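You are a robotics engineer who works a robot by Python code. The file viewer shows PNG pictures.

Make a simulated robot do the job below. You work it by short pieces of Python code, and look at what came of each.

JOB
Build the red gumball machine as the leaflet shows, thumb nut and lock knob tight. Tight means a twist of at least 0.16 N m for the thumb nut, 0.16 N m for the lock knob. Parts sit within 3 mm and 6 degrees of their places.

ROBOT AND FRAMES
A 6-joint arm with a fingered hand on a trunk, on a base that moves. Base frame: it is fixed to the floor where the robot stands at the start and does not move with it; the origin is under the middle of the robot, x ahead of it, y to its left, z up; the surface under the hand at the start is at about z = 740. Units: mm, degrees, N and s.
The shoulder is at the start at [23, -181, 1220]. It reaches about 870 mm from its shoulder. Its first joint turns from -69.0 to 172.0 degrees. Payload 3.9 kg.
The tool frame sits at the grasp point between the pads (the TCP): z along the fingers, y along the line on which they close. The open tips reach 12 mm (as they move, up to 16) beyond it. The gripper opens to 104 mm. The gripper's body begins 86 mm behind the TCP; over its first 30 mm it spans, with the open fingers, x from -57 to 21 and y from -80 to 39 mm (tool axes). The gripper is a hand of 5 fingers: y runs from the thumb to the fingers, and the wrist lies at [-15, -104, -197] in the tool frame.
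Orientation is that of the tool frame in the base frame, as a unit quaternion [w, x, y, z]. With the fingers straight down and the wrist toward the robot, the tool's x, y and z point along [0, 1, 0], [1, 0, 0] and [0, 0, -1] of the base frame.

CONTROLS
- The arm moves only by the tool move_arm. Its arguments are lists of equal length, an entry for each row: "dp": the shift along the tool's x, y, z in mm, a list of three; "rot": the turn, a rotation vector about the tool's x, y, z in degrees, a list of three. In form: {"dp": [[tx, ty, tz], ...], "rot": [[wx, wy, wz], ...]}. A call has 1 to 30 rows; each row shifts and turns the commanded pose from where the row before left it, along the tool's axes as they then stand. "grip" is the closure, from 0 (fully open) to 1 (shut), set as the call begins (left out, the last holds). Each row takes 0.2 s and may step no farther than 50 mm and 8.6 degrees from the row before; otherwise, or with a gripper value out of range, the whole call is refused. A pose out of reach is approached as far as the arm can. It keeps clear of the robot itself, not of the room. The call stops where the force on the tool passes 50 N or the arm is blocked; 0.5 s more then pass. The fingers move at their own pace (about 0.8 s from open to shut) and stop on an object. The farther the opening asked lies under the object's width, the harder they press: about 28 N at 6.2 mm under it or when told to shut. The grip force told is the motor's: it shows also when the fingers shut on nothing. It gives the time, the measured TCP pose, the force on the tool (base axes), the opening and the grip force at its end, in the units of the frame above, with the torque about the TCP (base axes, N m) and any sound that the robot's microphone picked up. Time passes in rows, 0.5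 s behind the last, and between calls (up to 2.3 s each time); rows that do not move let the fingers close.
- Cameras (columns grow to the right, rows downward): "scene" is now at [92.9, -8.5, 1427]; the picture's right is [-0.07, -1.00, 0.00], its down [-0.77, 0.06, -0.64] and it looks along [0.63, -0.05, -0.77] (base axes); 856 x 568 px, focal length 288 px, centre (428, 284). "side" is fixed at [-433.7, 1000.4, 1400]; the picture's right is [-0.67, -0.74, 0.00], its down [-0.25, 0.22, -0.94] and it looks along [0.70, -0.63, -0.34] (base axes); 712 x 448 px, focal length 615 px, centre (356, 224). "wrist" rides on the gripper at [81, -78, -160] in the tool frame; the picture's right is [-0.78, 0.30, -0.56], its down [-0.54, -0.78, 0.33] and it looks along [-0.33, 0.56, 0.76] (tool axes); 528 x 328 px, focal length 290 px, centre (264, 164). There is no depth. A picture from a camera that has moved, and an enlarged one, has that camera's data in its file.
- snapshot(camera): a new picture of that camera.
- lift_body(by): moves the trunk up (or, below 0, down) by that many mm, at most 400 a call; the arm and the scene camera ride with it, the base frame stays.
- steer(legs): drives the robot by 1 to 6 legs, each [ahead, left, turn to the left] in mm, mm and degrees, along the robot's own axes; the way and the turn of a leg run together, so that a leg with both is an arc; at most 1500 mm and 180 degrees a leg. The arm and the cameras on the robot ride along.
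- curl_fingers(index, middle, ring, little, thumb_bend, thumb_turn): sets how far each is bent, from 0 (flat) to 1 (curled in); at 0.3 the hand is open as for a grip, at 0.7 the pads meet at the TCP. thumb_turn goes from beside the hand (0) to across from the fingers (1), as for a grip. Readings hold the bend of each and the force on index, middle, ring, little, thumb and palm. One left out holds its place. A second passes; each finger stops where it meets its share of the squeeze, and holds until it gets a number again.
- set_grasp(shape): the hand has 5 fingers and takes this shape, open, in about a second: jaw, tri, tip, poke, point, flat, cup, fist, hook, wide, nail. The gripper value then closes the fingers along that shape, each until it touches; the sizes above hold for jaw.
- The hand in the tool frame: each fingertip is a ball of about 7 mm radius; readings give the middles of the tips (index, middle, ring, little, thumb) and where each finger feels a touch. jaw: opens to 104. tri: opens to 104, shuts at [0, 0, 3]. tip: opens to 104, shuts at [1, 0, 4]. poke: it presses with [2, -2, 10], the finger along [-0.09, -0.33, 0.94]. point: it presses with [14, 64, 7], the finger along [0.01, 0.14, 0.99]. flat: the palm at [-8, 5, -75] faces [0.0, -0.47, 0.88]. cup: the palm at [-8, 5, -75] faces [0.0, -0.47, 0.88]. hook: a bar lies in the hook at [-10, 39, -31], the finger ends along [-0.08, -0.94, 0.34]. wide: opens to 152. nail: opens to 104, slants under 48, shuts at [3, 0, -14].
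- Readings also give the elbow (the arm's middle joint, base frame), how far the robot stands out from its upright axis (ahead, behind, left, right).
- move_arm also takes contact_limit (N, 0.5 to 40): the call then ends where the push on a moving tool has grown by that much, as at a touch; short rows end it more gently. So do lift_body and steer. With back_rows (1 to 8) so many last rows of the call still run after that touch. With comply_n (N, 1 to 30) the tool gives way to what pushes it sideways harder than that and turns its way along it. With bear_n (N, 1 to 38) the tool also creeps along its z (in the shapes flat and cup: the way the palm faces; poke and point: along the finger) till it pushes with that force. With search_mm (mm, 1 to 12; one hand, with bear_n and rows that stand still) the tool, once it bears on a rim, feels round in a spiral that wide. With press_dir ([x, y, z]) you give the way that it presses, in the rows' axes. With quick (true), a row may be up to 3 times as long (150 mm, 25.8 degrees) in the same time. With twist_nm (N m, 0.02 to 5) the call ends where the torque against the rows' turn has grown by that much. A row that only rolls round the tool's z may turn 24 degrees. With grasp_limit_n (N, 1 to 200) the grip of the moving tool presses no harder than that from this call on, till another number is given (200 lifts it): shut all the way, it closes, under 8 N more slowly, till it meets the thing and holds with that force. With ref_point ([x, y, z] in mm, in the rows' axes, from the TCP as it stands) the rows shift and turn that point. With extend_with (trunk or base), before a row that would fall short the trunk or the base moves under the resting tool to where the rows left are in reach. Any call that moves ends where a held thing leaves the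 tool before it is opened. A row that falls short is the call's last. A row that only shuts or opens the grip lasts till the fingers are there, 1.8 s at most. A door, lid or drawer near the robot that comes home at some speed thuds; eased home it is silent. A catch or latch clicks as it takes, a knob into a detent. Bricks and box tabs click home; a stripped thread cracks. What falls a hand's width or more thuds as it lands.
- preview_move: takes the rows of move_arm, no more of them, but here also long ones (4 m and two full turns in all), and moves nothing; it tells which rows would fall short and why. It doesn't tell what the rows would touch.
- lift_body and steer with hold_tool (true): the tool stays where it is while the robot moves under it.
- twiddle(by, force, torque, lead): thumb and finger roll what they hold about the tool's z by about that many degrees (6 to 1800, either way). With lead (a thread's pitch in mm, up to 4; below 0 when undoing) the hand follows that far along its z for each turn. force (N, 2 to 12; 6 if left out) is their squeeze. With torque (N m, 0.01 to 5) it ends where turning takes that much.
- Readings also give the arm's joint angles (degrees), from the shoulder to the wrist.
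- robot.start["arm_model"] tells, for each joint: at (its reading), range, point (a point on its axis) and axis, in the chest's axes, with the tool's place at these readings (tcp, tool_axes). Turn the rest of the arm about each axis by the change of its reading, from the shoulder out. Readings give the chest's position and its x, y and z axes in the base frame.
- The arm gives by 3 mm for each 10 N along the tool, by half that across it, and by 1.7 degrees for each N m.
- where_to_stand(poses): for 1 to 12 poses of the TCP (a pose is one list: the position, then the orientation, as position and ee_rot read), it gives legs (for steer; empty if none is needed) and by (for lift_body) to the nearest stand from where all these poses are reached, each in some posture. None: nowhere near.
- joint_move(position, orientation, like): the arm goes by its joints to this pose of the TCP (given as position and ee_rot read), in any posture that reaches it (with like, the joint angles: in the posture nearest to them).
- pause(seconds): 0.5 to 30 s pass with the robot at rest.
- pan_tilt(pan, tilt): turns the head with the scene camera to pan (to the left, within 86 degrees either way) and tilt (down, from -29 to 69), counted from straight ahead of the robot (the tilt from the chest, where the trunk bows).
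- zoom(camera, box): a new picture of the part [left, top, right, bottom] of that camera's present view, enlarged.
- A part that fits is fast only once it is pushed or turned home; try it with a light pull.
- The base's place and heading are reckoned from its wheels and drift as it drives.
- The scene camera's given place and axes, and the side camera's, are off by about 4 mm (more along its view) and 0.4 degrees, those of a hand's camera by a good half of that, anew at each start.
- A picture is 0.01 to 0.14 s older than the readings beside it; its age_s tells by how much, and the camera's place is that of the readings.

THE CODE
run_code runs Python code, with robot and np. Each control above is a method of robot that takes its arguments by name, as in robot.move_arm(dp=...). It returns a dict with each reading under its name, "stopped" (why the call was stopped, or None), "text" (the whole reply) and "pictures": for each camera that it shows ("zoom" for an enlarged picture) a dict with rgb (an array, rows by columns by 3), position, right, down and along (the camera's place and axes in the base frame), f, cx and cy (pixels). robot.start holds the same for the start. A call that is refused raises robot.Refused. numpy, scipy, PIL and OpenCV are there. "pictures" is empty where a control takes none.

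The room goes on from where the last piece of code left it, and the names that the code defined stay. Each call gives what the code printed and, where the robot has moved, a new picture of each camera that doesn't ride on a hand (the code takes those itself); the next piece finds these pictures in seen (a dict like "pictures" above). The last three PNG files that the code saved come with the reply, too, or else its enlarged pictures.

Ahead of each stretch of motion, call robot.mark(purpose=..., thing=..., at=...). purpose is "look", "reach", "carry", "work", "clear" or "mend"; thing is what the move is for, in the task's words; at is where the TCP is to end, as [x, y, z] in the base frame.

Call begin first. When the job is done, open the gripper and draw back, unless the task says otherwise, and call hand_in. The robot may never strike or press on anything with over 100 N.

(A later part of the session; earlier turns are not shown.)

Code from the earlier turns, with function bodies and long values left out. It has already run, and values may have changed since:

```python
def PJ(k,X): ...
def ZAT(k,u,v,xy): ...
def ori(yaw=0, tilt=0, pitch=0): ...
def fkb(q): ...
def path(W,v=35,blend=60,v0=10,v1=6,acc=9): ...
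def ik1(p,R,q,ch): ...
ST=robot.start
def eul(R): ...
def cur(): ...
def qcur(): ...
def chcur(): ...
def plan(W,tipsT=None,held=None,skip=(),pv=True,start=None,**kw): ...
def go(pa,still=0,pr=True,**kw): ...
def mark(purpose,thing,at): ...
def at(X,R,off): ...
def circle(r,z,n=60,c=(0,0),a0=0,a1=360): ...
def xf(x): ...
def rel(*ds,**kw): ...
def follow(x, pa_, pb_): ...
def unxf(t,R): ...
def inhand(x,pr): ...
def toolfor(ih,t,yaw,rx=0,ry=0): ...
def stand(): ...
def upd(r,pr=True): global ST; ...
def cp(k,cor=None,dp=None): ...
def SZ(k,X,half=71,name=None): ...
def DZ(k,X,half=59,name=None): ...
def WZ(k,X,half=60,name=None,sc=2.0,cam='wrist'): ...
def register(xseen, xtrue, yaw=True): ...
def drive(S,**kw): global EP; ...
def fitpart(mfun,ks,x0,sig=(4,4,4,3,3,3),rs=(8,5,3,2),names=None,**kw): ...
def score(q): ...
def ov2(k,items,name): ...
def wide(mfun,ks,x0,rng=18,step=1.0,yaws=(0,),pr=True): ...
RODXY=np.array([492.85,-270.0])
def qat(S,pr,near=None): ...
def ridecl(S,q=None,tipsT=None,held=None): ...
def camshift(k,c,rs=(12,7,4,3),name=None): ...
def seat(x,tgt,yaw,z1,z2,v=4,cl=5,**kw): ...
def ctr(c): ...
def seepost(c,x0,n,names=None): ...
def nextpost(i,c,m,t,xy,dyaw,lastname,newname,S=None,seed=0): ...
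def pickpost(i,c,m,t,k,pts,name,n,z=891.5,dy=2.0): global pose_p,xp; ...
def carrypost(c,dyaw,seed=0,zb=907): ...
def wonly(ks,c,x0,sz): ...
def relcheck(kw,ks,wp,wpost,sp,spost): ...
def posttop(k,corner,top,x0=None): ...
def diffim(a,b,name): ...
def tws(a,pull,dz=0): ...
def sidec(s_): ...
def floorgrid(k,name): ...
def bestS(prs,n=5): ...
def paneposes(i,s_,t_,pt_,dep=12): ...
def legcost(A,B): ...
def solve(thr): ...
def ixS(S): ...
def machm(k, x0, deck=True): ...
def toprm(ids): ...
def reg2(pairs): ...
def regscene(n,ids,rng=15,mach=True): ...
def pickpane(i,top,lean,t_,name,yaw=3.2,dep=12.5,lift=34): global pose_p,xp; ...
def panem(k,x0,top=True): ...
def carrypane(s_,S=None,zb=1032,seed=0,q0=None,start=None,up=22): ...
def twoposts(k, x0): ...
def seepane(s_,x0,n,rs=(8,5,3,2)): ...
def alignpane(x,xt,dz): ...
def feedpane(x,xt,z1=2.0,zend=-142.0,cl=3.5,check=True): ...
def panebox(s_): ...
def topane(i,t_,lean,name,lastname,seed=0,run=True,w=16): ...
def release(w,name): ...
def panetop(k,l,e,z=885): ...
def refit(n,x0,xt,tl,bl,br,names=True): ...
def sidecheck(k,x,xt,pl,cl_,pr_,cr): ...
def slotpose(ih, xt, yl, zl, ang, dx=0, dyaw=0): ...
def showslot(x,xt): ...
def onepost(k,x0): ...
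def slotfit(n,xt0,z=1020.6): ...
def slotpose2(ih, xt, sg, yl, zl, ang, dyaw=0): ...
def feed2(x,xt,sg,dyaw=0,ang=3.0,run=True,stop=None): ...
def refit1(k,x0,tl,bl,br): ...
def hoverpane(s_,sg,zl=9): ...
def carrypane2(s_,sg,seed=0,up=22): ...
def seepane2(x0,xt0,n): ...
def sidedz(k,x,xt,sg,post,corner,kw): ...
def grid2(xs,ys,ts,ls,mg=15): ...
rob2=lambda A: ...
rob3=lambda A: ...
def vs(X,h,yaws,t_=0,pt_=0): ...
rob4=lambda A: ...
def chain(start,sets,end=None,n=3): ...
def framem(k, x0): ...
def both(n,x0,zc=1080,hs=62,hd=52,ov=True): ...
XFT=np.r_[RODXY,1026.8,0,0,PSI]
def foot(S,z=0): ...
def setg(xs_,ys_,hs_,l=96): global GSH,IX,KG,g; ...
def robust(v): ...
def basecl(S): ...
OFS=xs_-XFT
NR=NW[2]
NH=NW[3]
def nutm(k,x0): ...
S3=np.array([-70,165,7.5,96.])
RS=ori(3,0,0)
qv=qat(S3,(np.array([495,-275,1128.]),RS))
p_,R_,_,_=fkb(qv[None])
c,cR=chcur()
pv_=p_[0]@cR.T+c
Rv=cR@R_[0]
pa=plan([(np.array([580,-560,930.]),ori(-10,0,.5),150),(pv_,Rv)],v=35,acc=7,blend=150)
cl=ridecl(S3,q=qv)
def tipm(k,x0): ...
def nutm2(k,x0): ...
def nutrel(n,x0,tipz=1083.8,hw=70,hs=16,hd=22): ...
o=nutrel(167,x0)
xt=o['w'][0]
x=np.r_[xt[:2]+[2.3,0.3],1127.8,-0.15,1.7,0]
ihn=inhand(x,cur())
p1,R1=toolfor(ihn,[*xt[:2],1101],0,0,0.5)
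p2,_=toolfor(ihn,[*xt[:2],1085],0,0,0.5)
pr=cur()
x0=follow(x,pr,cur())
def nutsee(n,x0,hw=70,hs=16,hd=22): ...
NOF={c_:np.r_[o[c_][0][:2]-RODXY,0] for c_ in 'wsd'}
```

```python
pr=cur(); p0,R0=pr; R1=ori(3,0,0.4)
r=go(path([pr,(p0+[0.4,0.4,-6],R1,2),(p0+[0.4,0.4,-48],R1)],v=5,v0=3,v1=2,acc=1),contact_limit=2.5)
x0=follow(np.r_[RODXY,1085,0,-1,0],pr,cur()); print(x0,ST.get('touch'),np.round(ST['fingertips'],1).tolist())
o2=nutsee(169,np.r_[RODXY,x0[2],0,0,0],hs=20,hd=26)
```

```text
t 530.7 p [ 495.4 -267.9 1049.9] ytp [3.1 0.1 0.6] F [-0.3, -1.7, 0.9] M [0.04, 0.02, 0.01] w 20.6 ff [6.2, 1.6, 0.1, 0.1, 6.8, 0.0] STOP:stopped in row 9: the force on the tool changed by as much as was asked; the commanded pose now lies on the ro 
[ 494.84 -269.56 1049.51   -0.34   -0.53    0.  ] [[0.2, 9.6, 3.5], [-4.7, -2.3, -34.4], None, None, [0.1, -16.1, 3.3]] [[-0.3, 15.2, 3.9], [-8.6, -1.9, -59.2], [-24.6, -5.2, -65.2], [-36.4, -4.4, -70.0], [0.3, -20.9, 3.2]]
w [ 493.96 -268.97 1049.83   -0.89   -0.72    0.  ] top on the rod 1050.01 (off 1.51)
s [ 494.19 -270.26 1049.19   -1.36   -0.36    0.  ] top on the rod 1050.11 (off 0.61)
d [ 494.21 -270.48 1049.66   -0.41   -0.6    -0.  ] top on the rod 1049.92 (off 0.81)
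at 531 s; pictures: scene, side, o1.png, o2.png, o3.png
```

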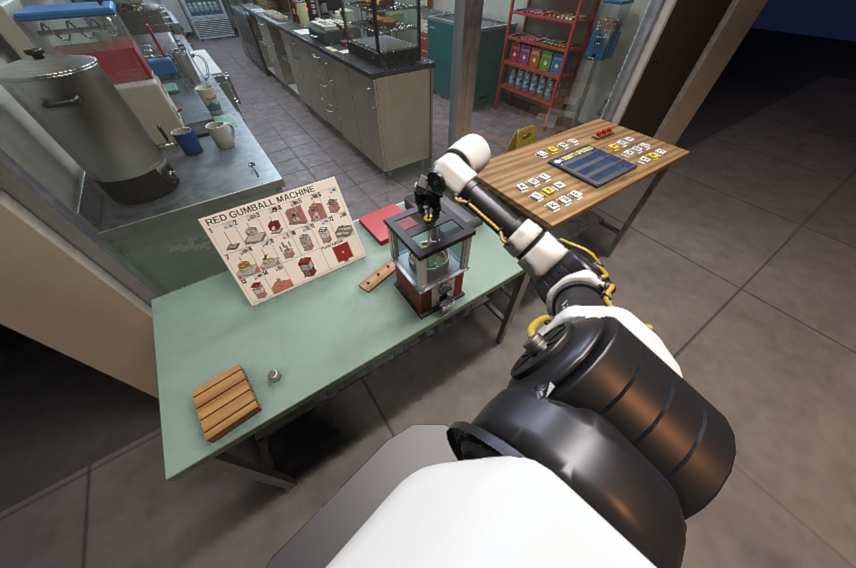

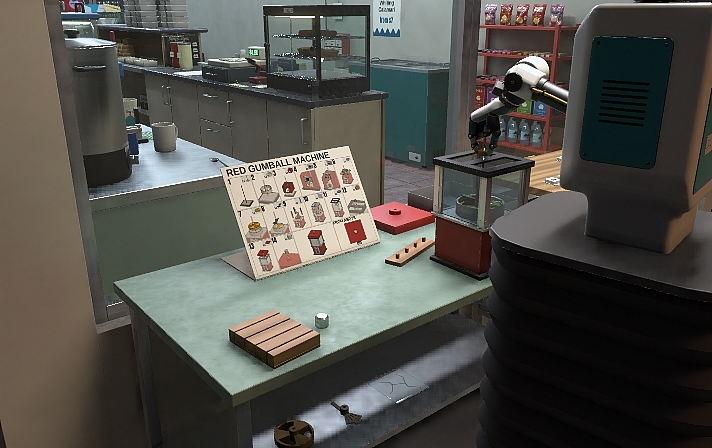

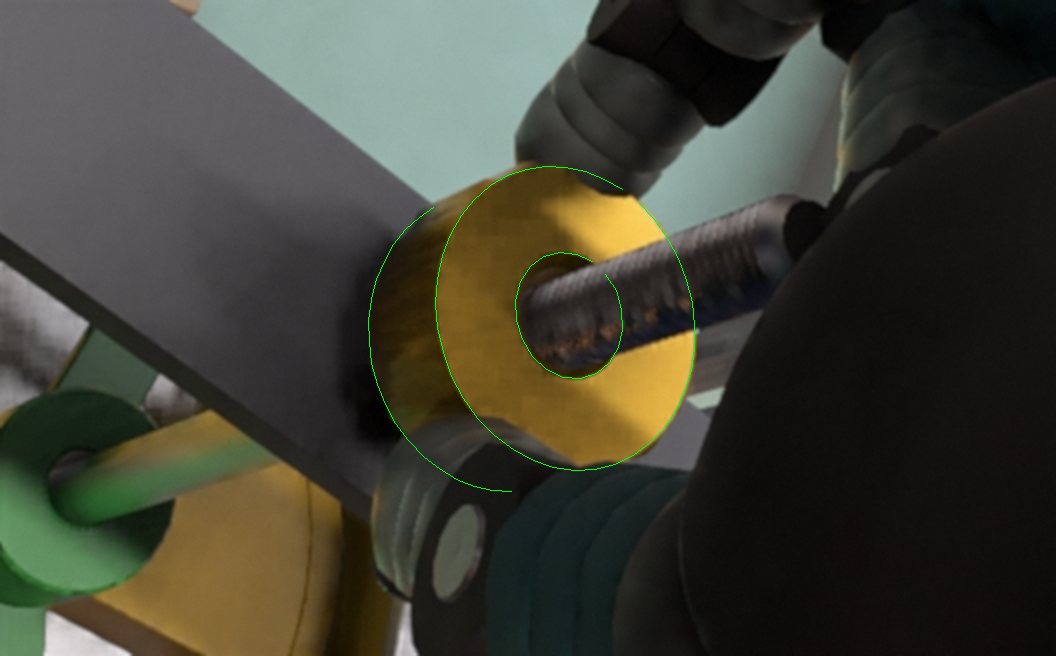

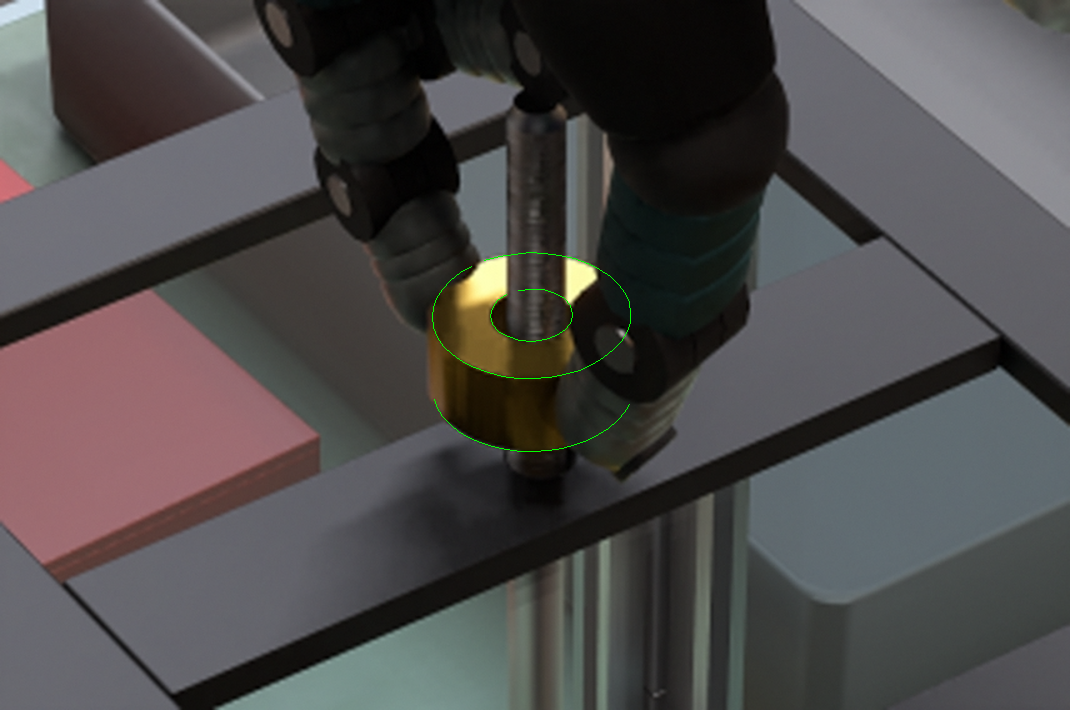

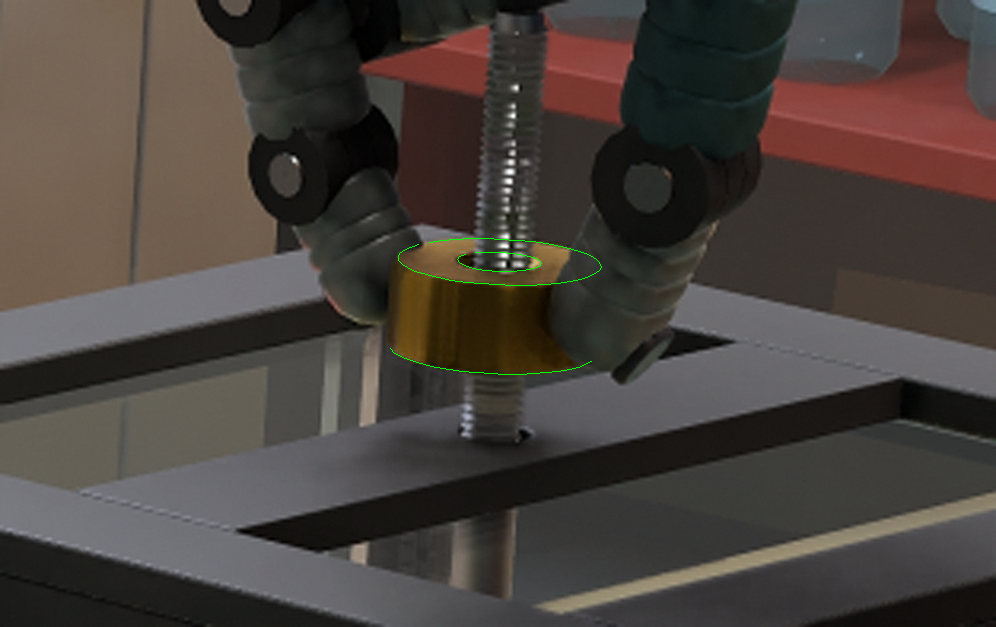

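```python
pr=cur(); p0,R0=pr; off=np.array([0,-2.8,3.5]); c0=p0+R0@off
R1=ori(3,8,0.4); c1=c0+[-0.5,-0.5,0.8]
W=[(at(c1,R1,off),R1,1),(at(c1-[0,0,13],R1,off),R1)]
pa=plan(W,skip=('rod','frametop'),v=4,v0=4,v1=2,acc=1)
print(pa[0].round(1)); print(ST["joints allow a turn about the tool's z of"])
for t_ in (0,8,12):
    for a in (-25,-10,3,15,30):
        R=ori(a,t_,0); q,e=ik1(at(c1-[0,0,11],R,off),R,qcur(),chcur()); print(t_,a,score(q[None])[0].round(),end=' | ')
    print()
```

```text
rows 16 err 0.0 dq 1 |q6| 70 self 180 marg [ 83.  78.  48. 103.  41. 162.] end [ 17.  57.  92.  60. -70.   9.] {'arm': {}, 'hand': {}}
preview: every row is in reach
fingertips at the last pose, as now bent (base frame): [[500.0, -273.0, 1034.0], [483.0, -290.0, 1095.0], [481.0, -308.0, 1099.0], [481.0, -320.0, 1102.0], [464.0, -274.0, 1035.0]]
[[ 495.4 -267.9 1049.9]
 [ 495.4 -268.  1050. ]
 [ 495.4 -268.1 1050. ]
 [ 495.3 -268.2 1050.1]
 [ 495.3 -268.2 1050.1]
 [ 495.3 -268.3 1050.2]
 [ 495.2 -268.4 1050.3]
 [ 495.2 -268.5 1050.3]
 [ 495.1 -268.6 1050.4]
 [ 495.1 -268.6 1050.5]
 [ 495.1 -268.7 1050.5]
 [ 495.  -268.8 1050.6]
 [ 495.  -268.9 1050.4]
 [ 495.  -268.9 1047.1]
 [ 495.  -268.9 1043.3]
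 [ 495.  -268.9 1040.1]
 [ 495.  -268.9 1037.7]]
[110.0, -80.0]
0 -25 [30.] | 0 -10 [37.] | 0 3 [41.] | 0 15 [39.] | 0 30 [37.] | 
8 -25 [38.] | 8 -10 [39.] | 8 3 [37.] | 8 15 [39.] | 8 30 [31.] | 
12 -25 [40.] | 12 -10 [36.] | 12 3 [36.] | 12 15 [39.] | 12 30 [28.] |
at 531 s; pictures: scene, side
```

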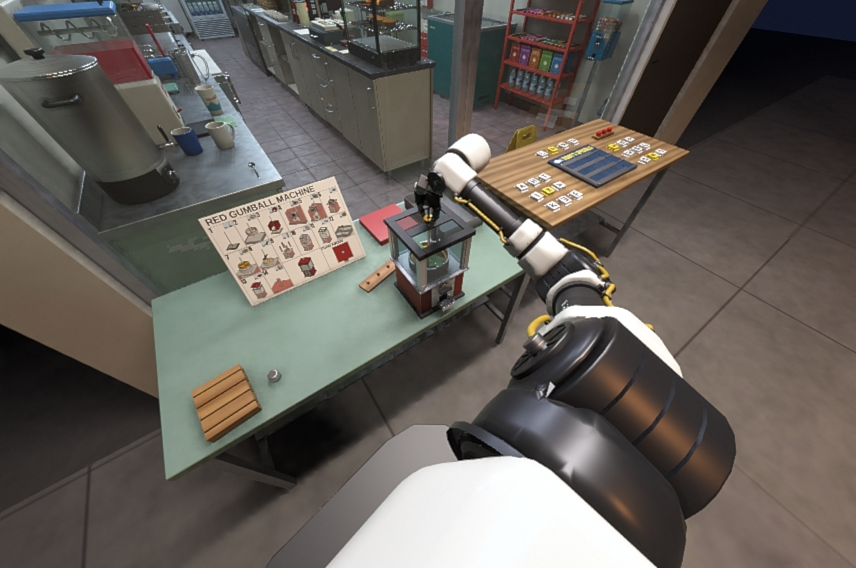

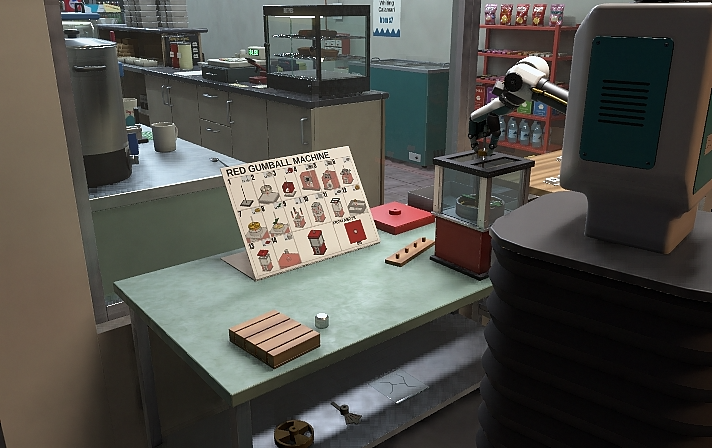

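```python
r=go(path([pr,W[0][:2]],v=16,v0=8,v1=8),grasp_limit_n=5)
print(ST.get('touch'),np.round(ST['fingertips'],1).tolist())
o2=nutsee(170,np.r_[RODXY,1050.6,3,0,0],hw=90,hs=22,hd=30)
```

```text
t 532.0 p [ 493.9 -269.6 1050.3] ytp [2.7 7.9 0.3] F [0.7, -0.1, -0.1] M [0.02, 0.02, -0.04] w 20.7 ff [4.9, 0.0, 0.0, 0.1, 5.1, 0.1]  
[[-0.2, 11.1, 3.9], None, None, None, [1.0, -14.9, 2.4]] [[-0.3, 15.2, 3.9], [-8.4, -2.5, -58.3], [-24.6, -5.2, -65.2], [-36.4, -4.4, -70.0], [1.4, -21.5, 4.0]]
w [ 493.13 -270.4  1050.53    6.33    0.94   -0.  ] top on the rod 1051.33 (off 0.18)
s [ 493.14 -270.85 1050.1     6.27    1.12    0.  ] top on the rod 1050.66 (off 0.50)
d [ 490.4  -272.98 1050.62    2.59    2.42   -0.  ] top on the rod 1050.84 (off 3.74)
at 532 s; pictures: scene, side, o1.png, o2.png, o3.png
```

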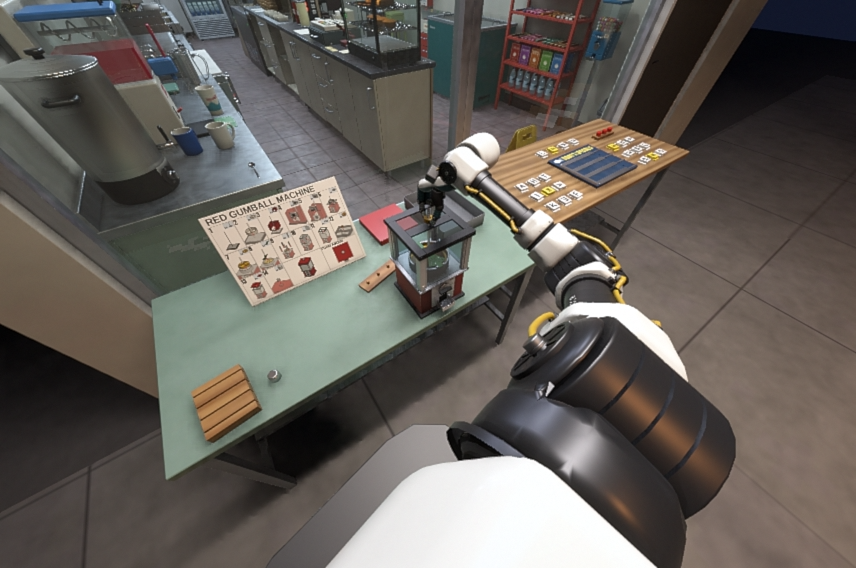

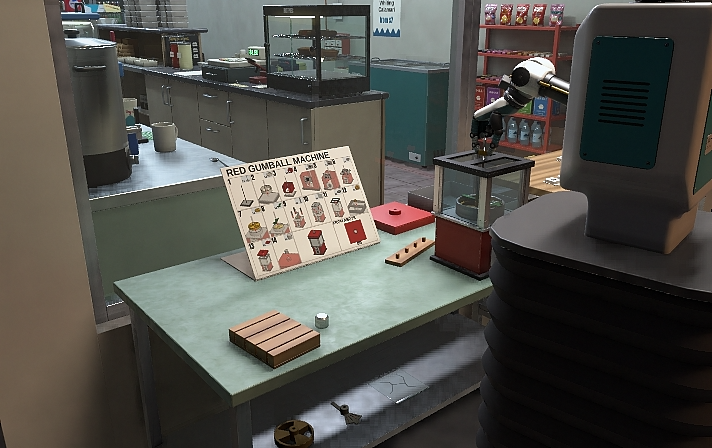

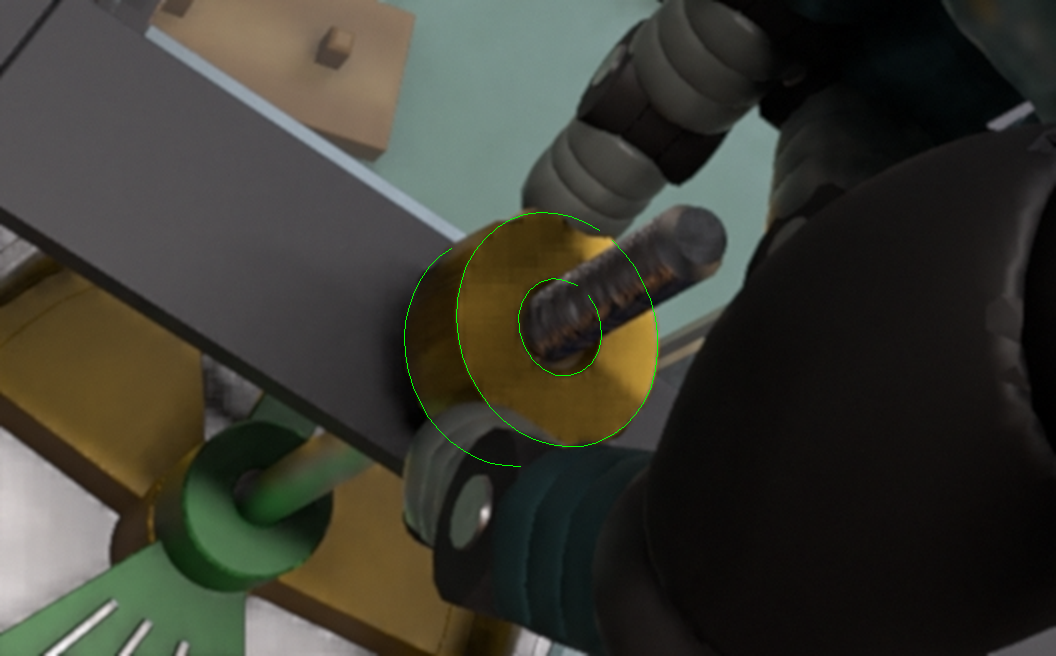

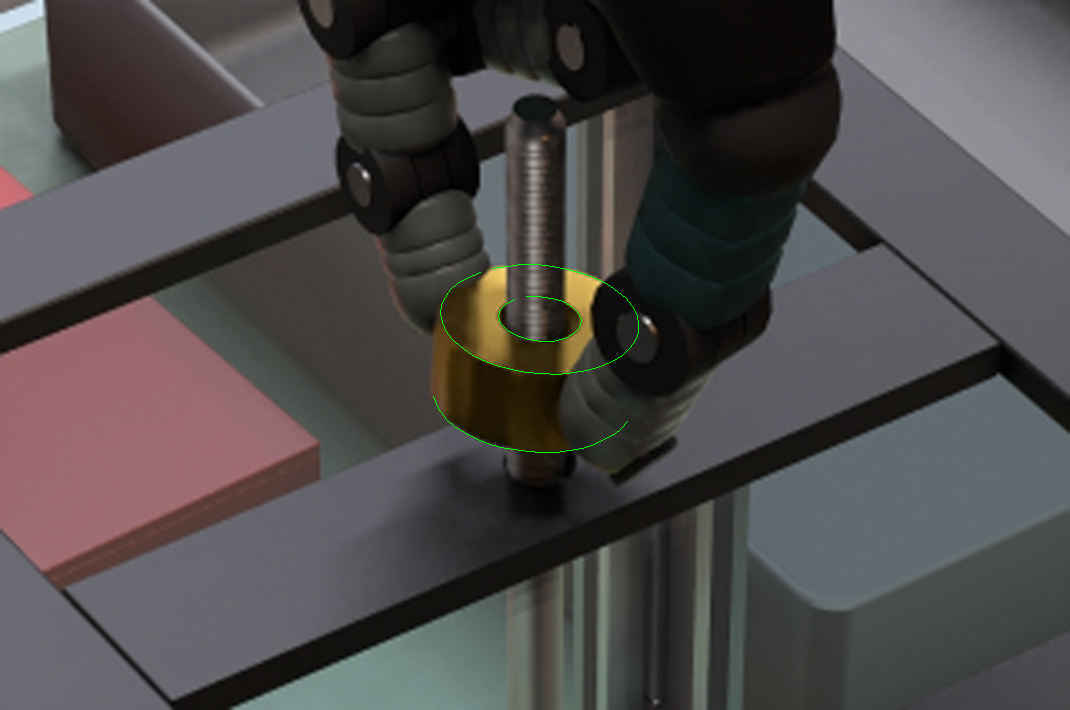

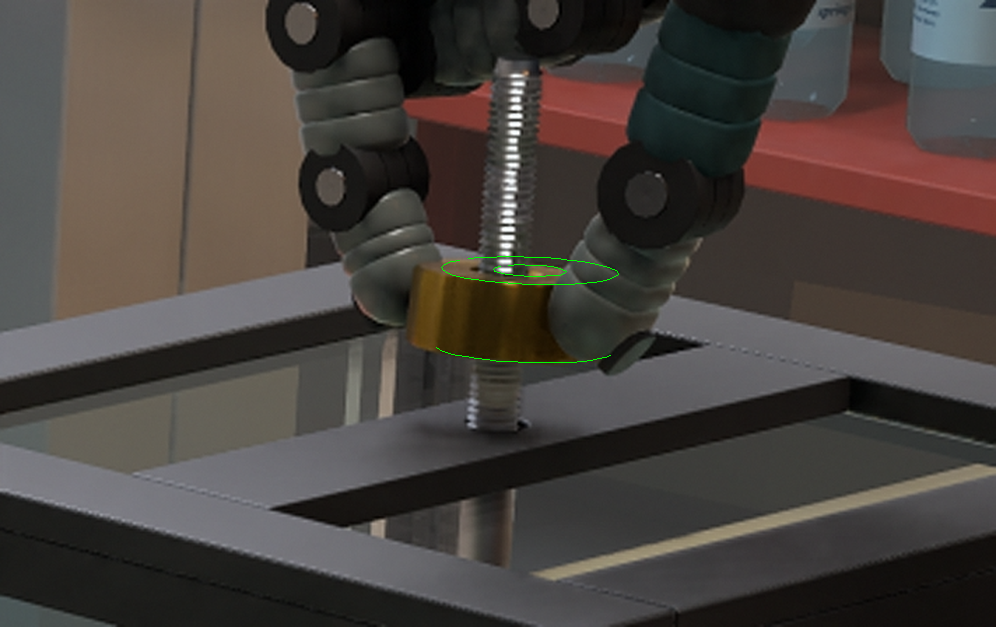

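```python
pr=cur(); r=go(rel([0,0.2,-13],v=2.5,v0=2.5,v1=2,acc=1),contact_limit=2.5)
print(ST.get('touch'),np.round(ST['fingertips'],1).tolist())
o2=nutsee(171,np.r_[RODXY,1050.7+cur()[0][2]-pr[0][2],5,0.5,0],hw=90,hs=22,hd=26)
```

```text
t 533.5 p [ 493.7 -269.4 1044.5] ytp [2.7 7.9 0.3] F [1.5, 0.4, 1.4] M [0.01, 0.02, -0.03] w 19.8 ff [5.6, 0.1, 0.1, 0.0, 4.4, 0.0] STOP:stopped in row 5: the force on the tool changed by as much as was asked; the commanded pose now lies on the ro 
[[-0.5, 10.6, 4.0], None, None, None, [1.5, -15.5, 2.9]] [[-0.3, 15.2, 3.9], [-8.4, -2.5, -58.3], [-25.1, -4.1, -63.4], [-34.9, -6.1, -69.6], [1.4, -21.5, 4.0]]
w [ 491.72 -268.57 1044.25   -0.89   -0.13   -0.  ] top on the rod 1041.21 (off 0.58)
s [ 492.16 -269.47 1044.9    -0.26   -0.05   -0.  ] top on the rod 1044.24 (off 0.01)
d [ 490.17 -266.07 1045.11   -0.07    0.37   -0.  ] top on the rod 1044.04 (off 0.15)
at 534 s; pictures: scene, side, o1.png, o2.png, o3.png
```

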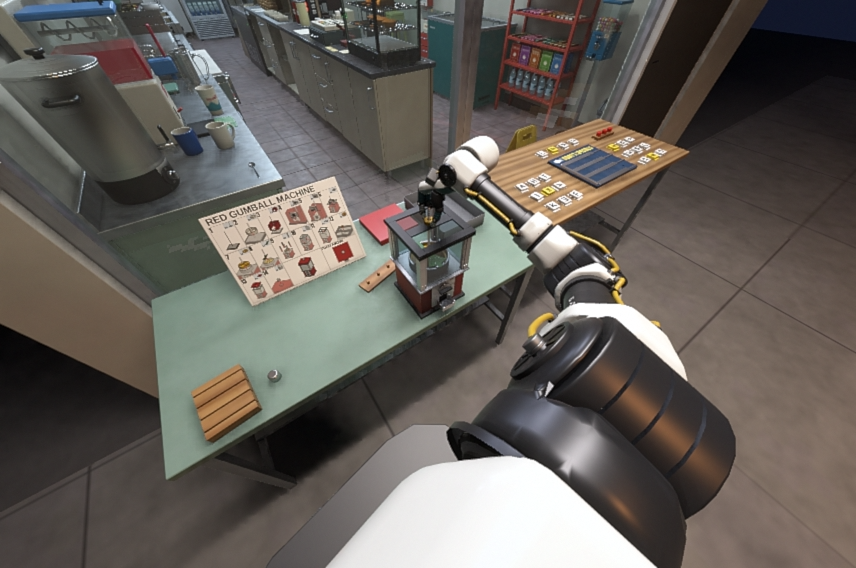

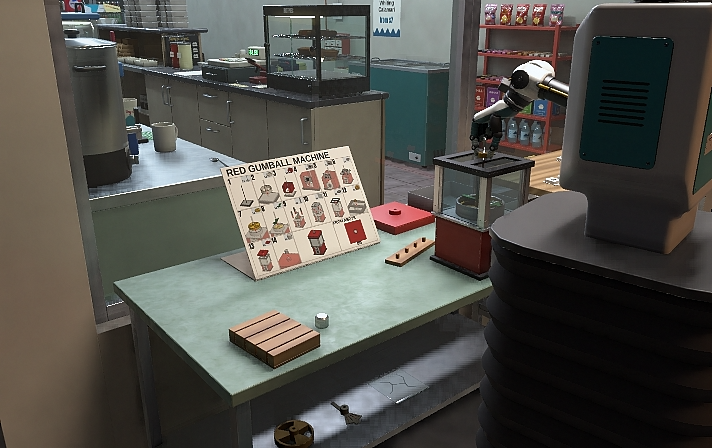

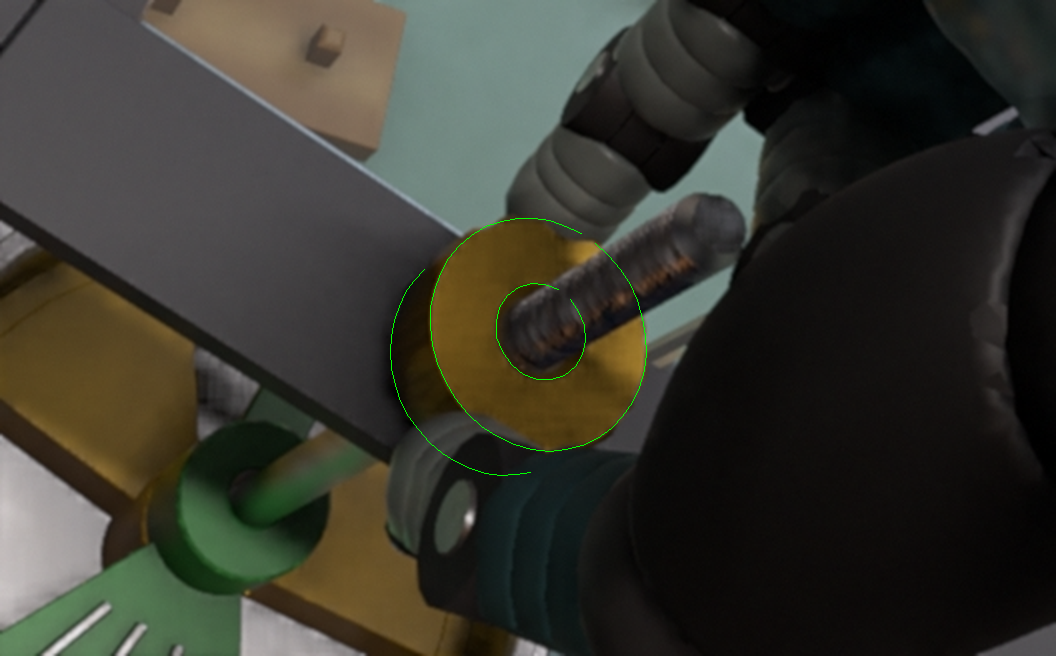

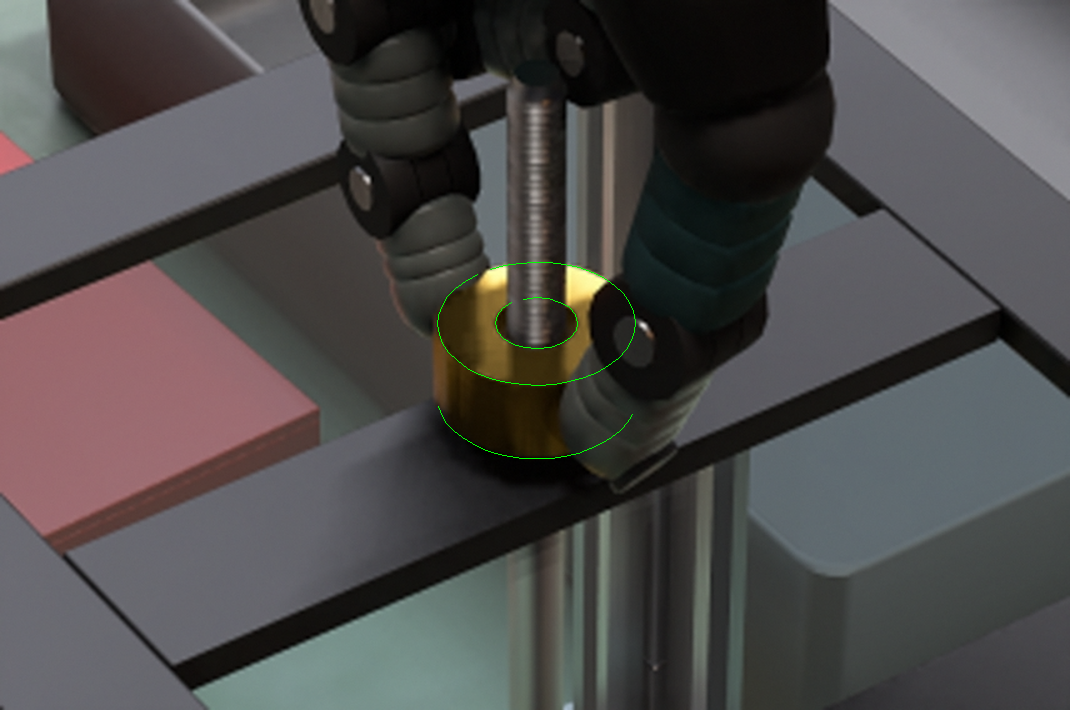

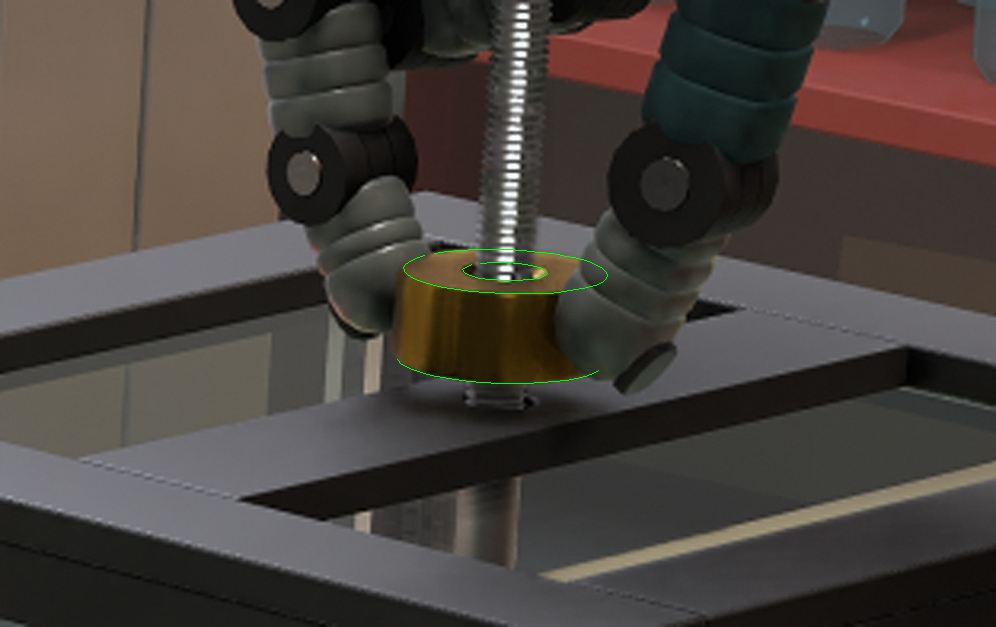

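```python
mark('work','thumb nut',cur()[0]-[0,0,5.3])
r=upd(robot.twiddle(by=360,force=7,torque=0.24,lead=1.5)); print(r['text'][:1500])
o2=nutsee(172,np.r_[RODXY,1042.7,0,0,0],hw=90,hs=22,hd=26)
```

```text
t 554.0 p [ 493.1 -269.4 1041.8] ytp [2.7 7.9 0.3] F [0.0, 0.1, -1.1] M [0.0, -0.01, -0.01] w 26.9 ff [0.0, 0.0, 0.0, 0.0, 0.0, 0.0]  {'fingers rolled': 357.0, 'strokes': 10}
time_s: 554.0
position: [483.9, -274.1, 1041.8]
ee_rot: [-0.047, 0.697, 0.714, 0.05]
force: [0.0, 0.1, -1.1]
moment: [0.0, -0.01, -0.01]
width: 26.9
finger_force: 0.1
shape: tip
bend: [0.6, 0.95, 0.97, 0.98, 0.63, 1.0]
finger forces: [0.0, 0.0, 0.0, 0.0, 0.0, 0.0]
fingertips: [[7.9, 19.9, 4.3], [-7.8, -3.2, -50.9], [-24.8, -5.8, -58.1], [-36.3, -7.3, -64.0], [-6.8, -24.2, 4.4]]
joint angles: [16.7, 57.7, 0.0, 93.0, 60.0, -70.1, 10.3]
elbow: [76.1, -277.1, 1158.4]
trunk travel left (down, up): [-421.0, 36.0]
robot x, y, heading: [-65.8, 171.0, 6.2]
stands out: [542.0, 301.0, 285.0, 580.0]
chest position: [-92.1, 165.9, 1321.2]
chest axes: [[0.9937, 0.1118, -0.0046], [-0.1117, 0.9937, 0.002], [0.0048, -0.0015, 1.0]]
head pan, tilt: [-44.9, 50.0]
fingers rolled: 357.0
strokes: 10
w [ 492.53 -269.8  1043.69   -0.19   -0.48    0.  ] top on the rod 1043.01 (off 0.01)
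s [ 493.13 -270.23 1042.44   -0.32   -0.22    0.  ] top on the rod 1042.71 (off 0.01)
d [ 492.99 -269.75 1042.63    0.02   -0.1    -0.  ] top on the rod 1042.60 (off 0.26)
at 554 s; pictures: scene, side, o1.png, o2.png, o3.png
```

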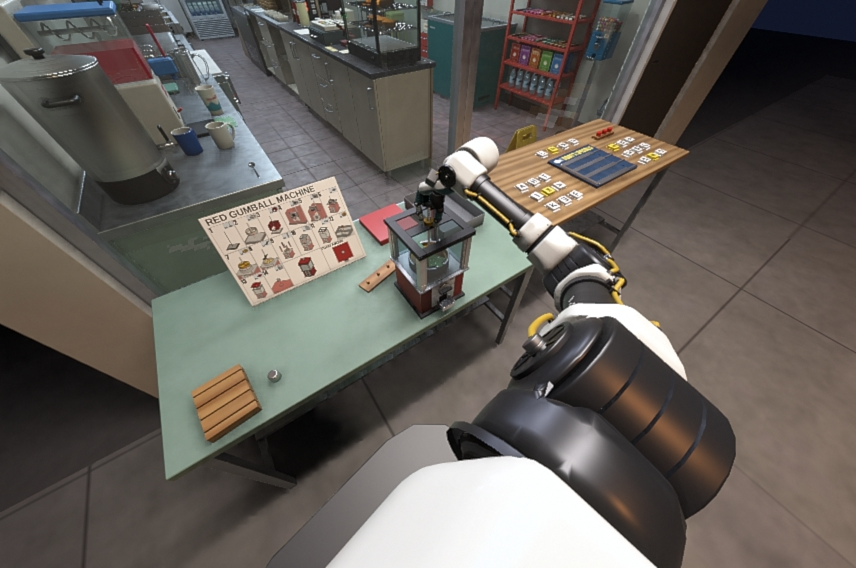

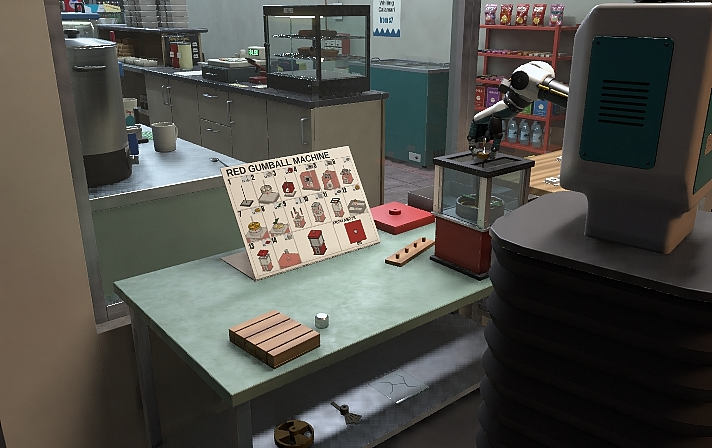

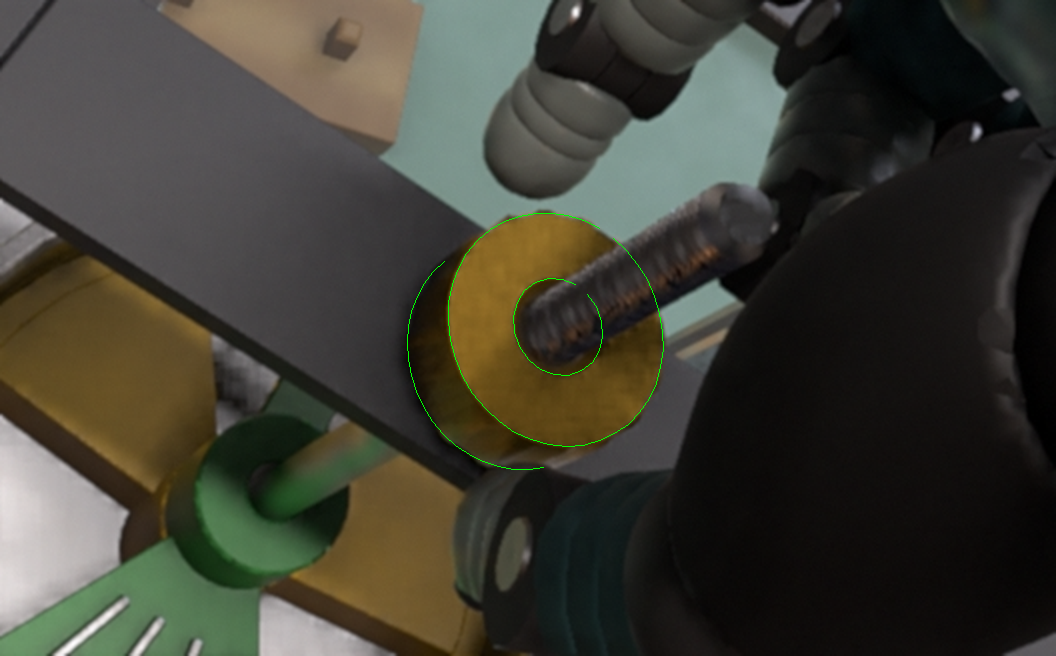

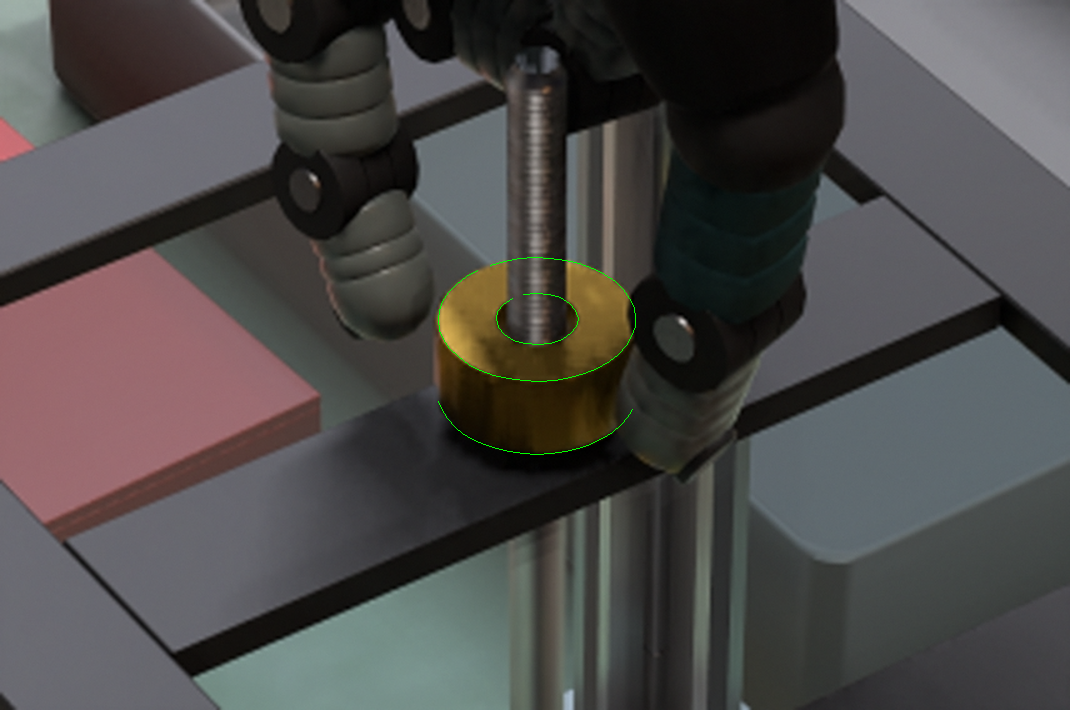

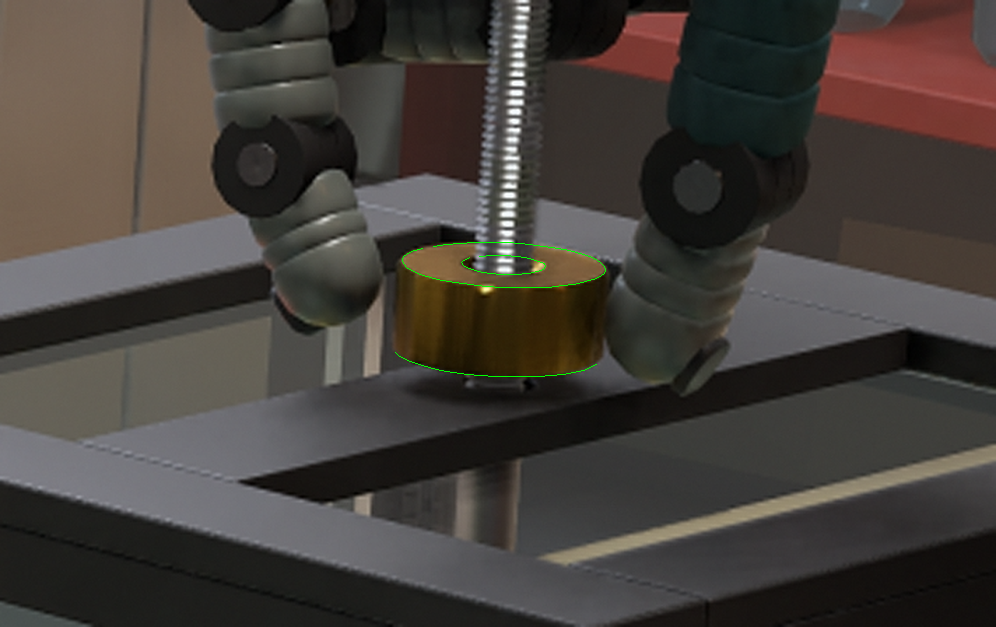

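```python
r=upd(robot.twiddle(by=1080,force=7,torque=0.24,lead=1.4)); print(r['stopped']); print(r['text'][-500:])
o2=nutsee(173,np.r_[RODXY,1039,0,0,0],hw=90,hs=22,hd=26)
```

```text
Traceback (most recent call last):
  File "code384", line 1, in <module>
    r=upd(robot.twiddle(by=1080,force=7,torque=0.24,lead=1.4)); print(r['stopped']); print(r['text'][-500:])
          ~~~~~~~~~~~~~^^^^^^^^^^^^^^^^^^^^^^^^^^^^^^^^^^^^^^
Refused: the controller broke the call off; the robot may have moved
at 647 s; pictures: scene, side
```

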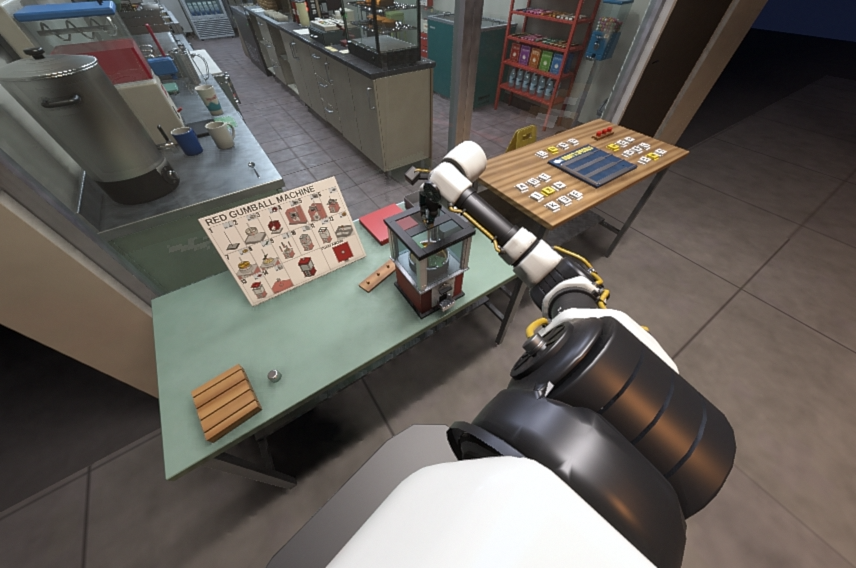

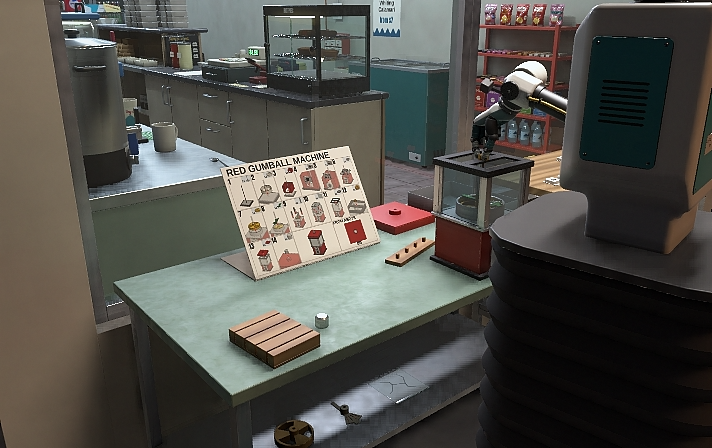

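```python
r=robot.snapshot(camera='wrist'); print([k for k in r if k!='pictures'])
if 'position' not in r: r=robot.pause(seconds=0.5)
upd(r); print(r['text'][:1400])
o2=nutsee(173,np.r_[RODXY,1039,0,0,0],hw=110,hs=26,hd=30)
```

```text
['stopped', 'text', 'taken']
t 647.8 p [ 494.2 -264.5 1038.3] ytp [-16.5   8.5  -2.2] F [0.6, 2.1, -0.5] M [0.4, -0.18, 0.01] w 22.1 ff [13.8, 9.2, 0.0, 0.1, 11.1, 0.0]  {'mean force': [-0.22, 2.2, -0.25]}
time_s: 647.8
position: [485.1, -269.3, 1038.3]
ee_rot: [-0.059, 0.806, 0.586, 0.049]
force: [0.6, 2.1, -0.5]
mean force: [-0.22, 2.2, -0.25]
moment: [0.4, -0.18, 0.01]
width: 22.1
finger_force: 9.4
shape: tip
bend: [0.66, 1.0, 1.0, 1.0, 0.6, 1.0]
finger forces: [13.8, 9.2, 0.0, 0.1, 11.1, 0.0]
fingertips: [[2.4, 13.7, 3.4], [-8.5, -1.4, -59.5], [-24.5, -4.8, -65.1], [-37.0, -4.1, -71.4], [0.0, -18.3, 1.8]]
touch: [[0.1, 10.1, 3.9], [-4.0, -2.4, -41.1], -, -, [-0.3, -12.7, 2.7]]
joint angles: [16.9, 52.1, 0.0, 96.9, 43.0, -76.7, 32.3]
elbow: [80.6, -255.7, 1133.3]
trunk travel left (down, up): [-421.0, 36.0]
robot x, y, heading: [-65.9, 171.0, 6.2]
stands out: [541.0, 301.0, 285.0, 578.0]
chest position: [-92.3, 166.3, 1321.2]
chest axes: [[0.9937, 0.1118, -0.0046], [-0.1118, 0.9937, 0.0017], [0.0047, -0.0012, 1.0]]
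head pan, tilt: [-44.9, 50.0]
w [ 492.89 -267.93 1039.3    -1.69    0.04    0.  ] top on the rod 1036.18 (off 1.20)
s [ 488.8  -272.27 1039.01    0.19   -0.22    0.  ] top on the rod 1037.61 (off 4.28)
d [ 492.53 -269.11 1038.92    0.47   -0.33    0.  ] top on the rod 1038.72 (off 0.27)
at 648 s; pictures: scene, side, o1.png, o2.png, o3.png
```

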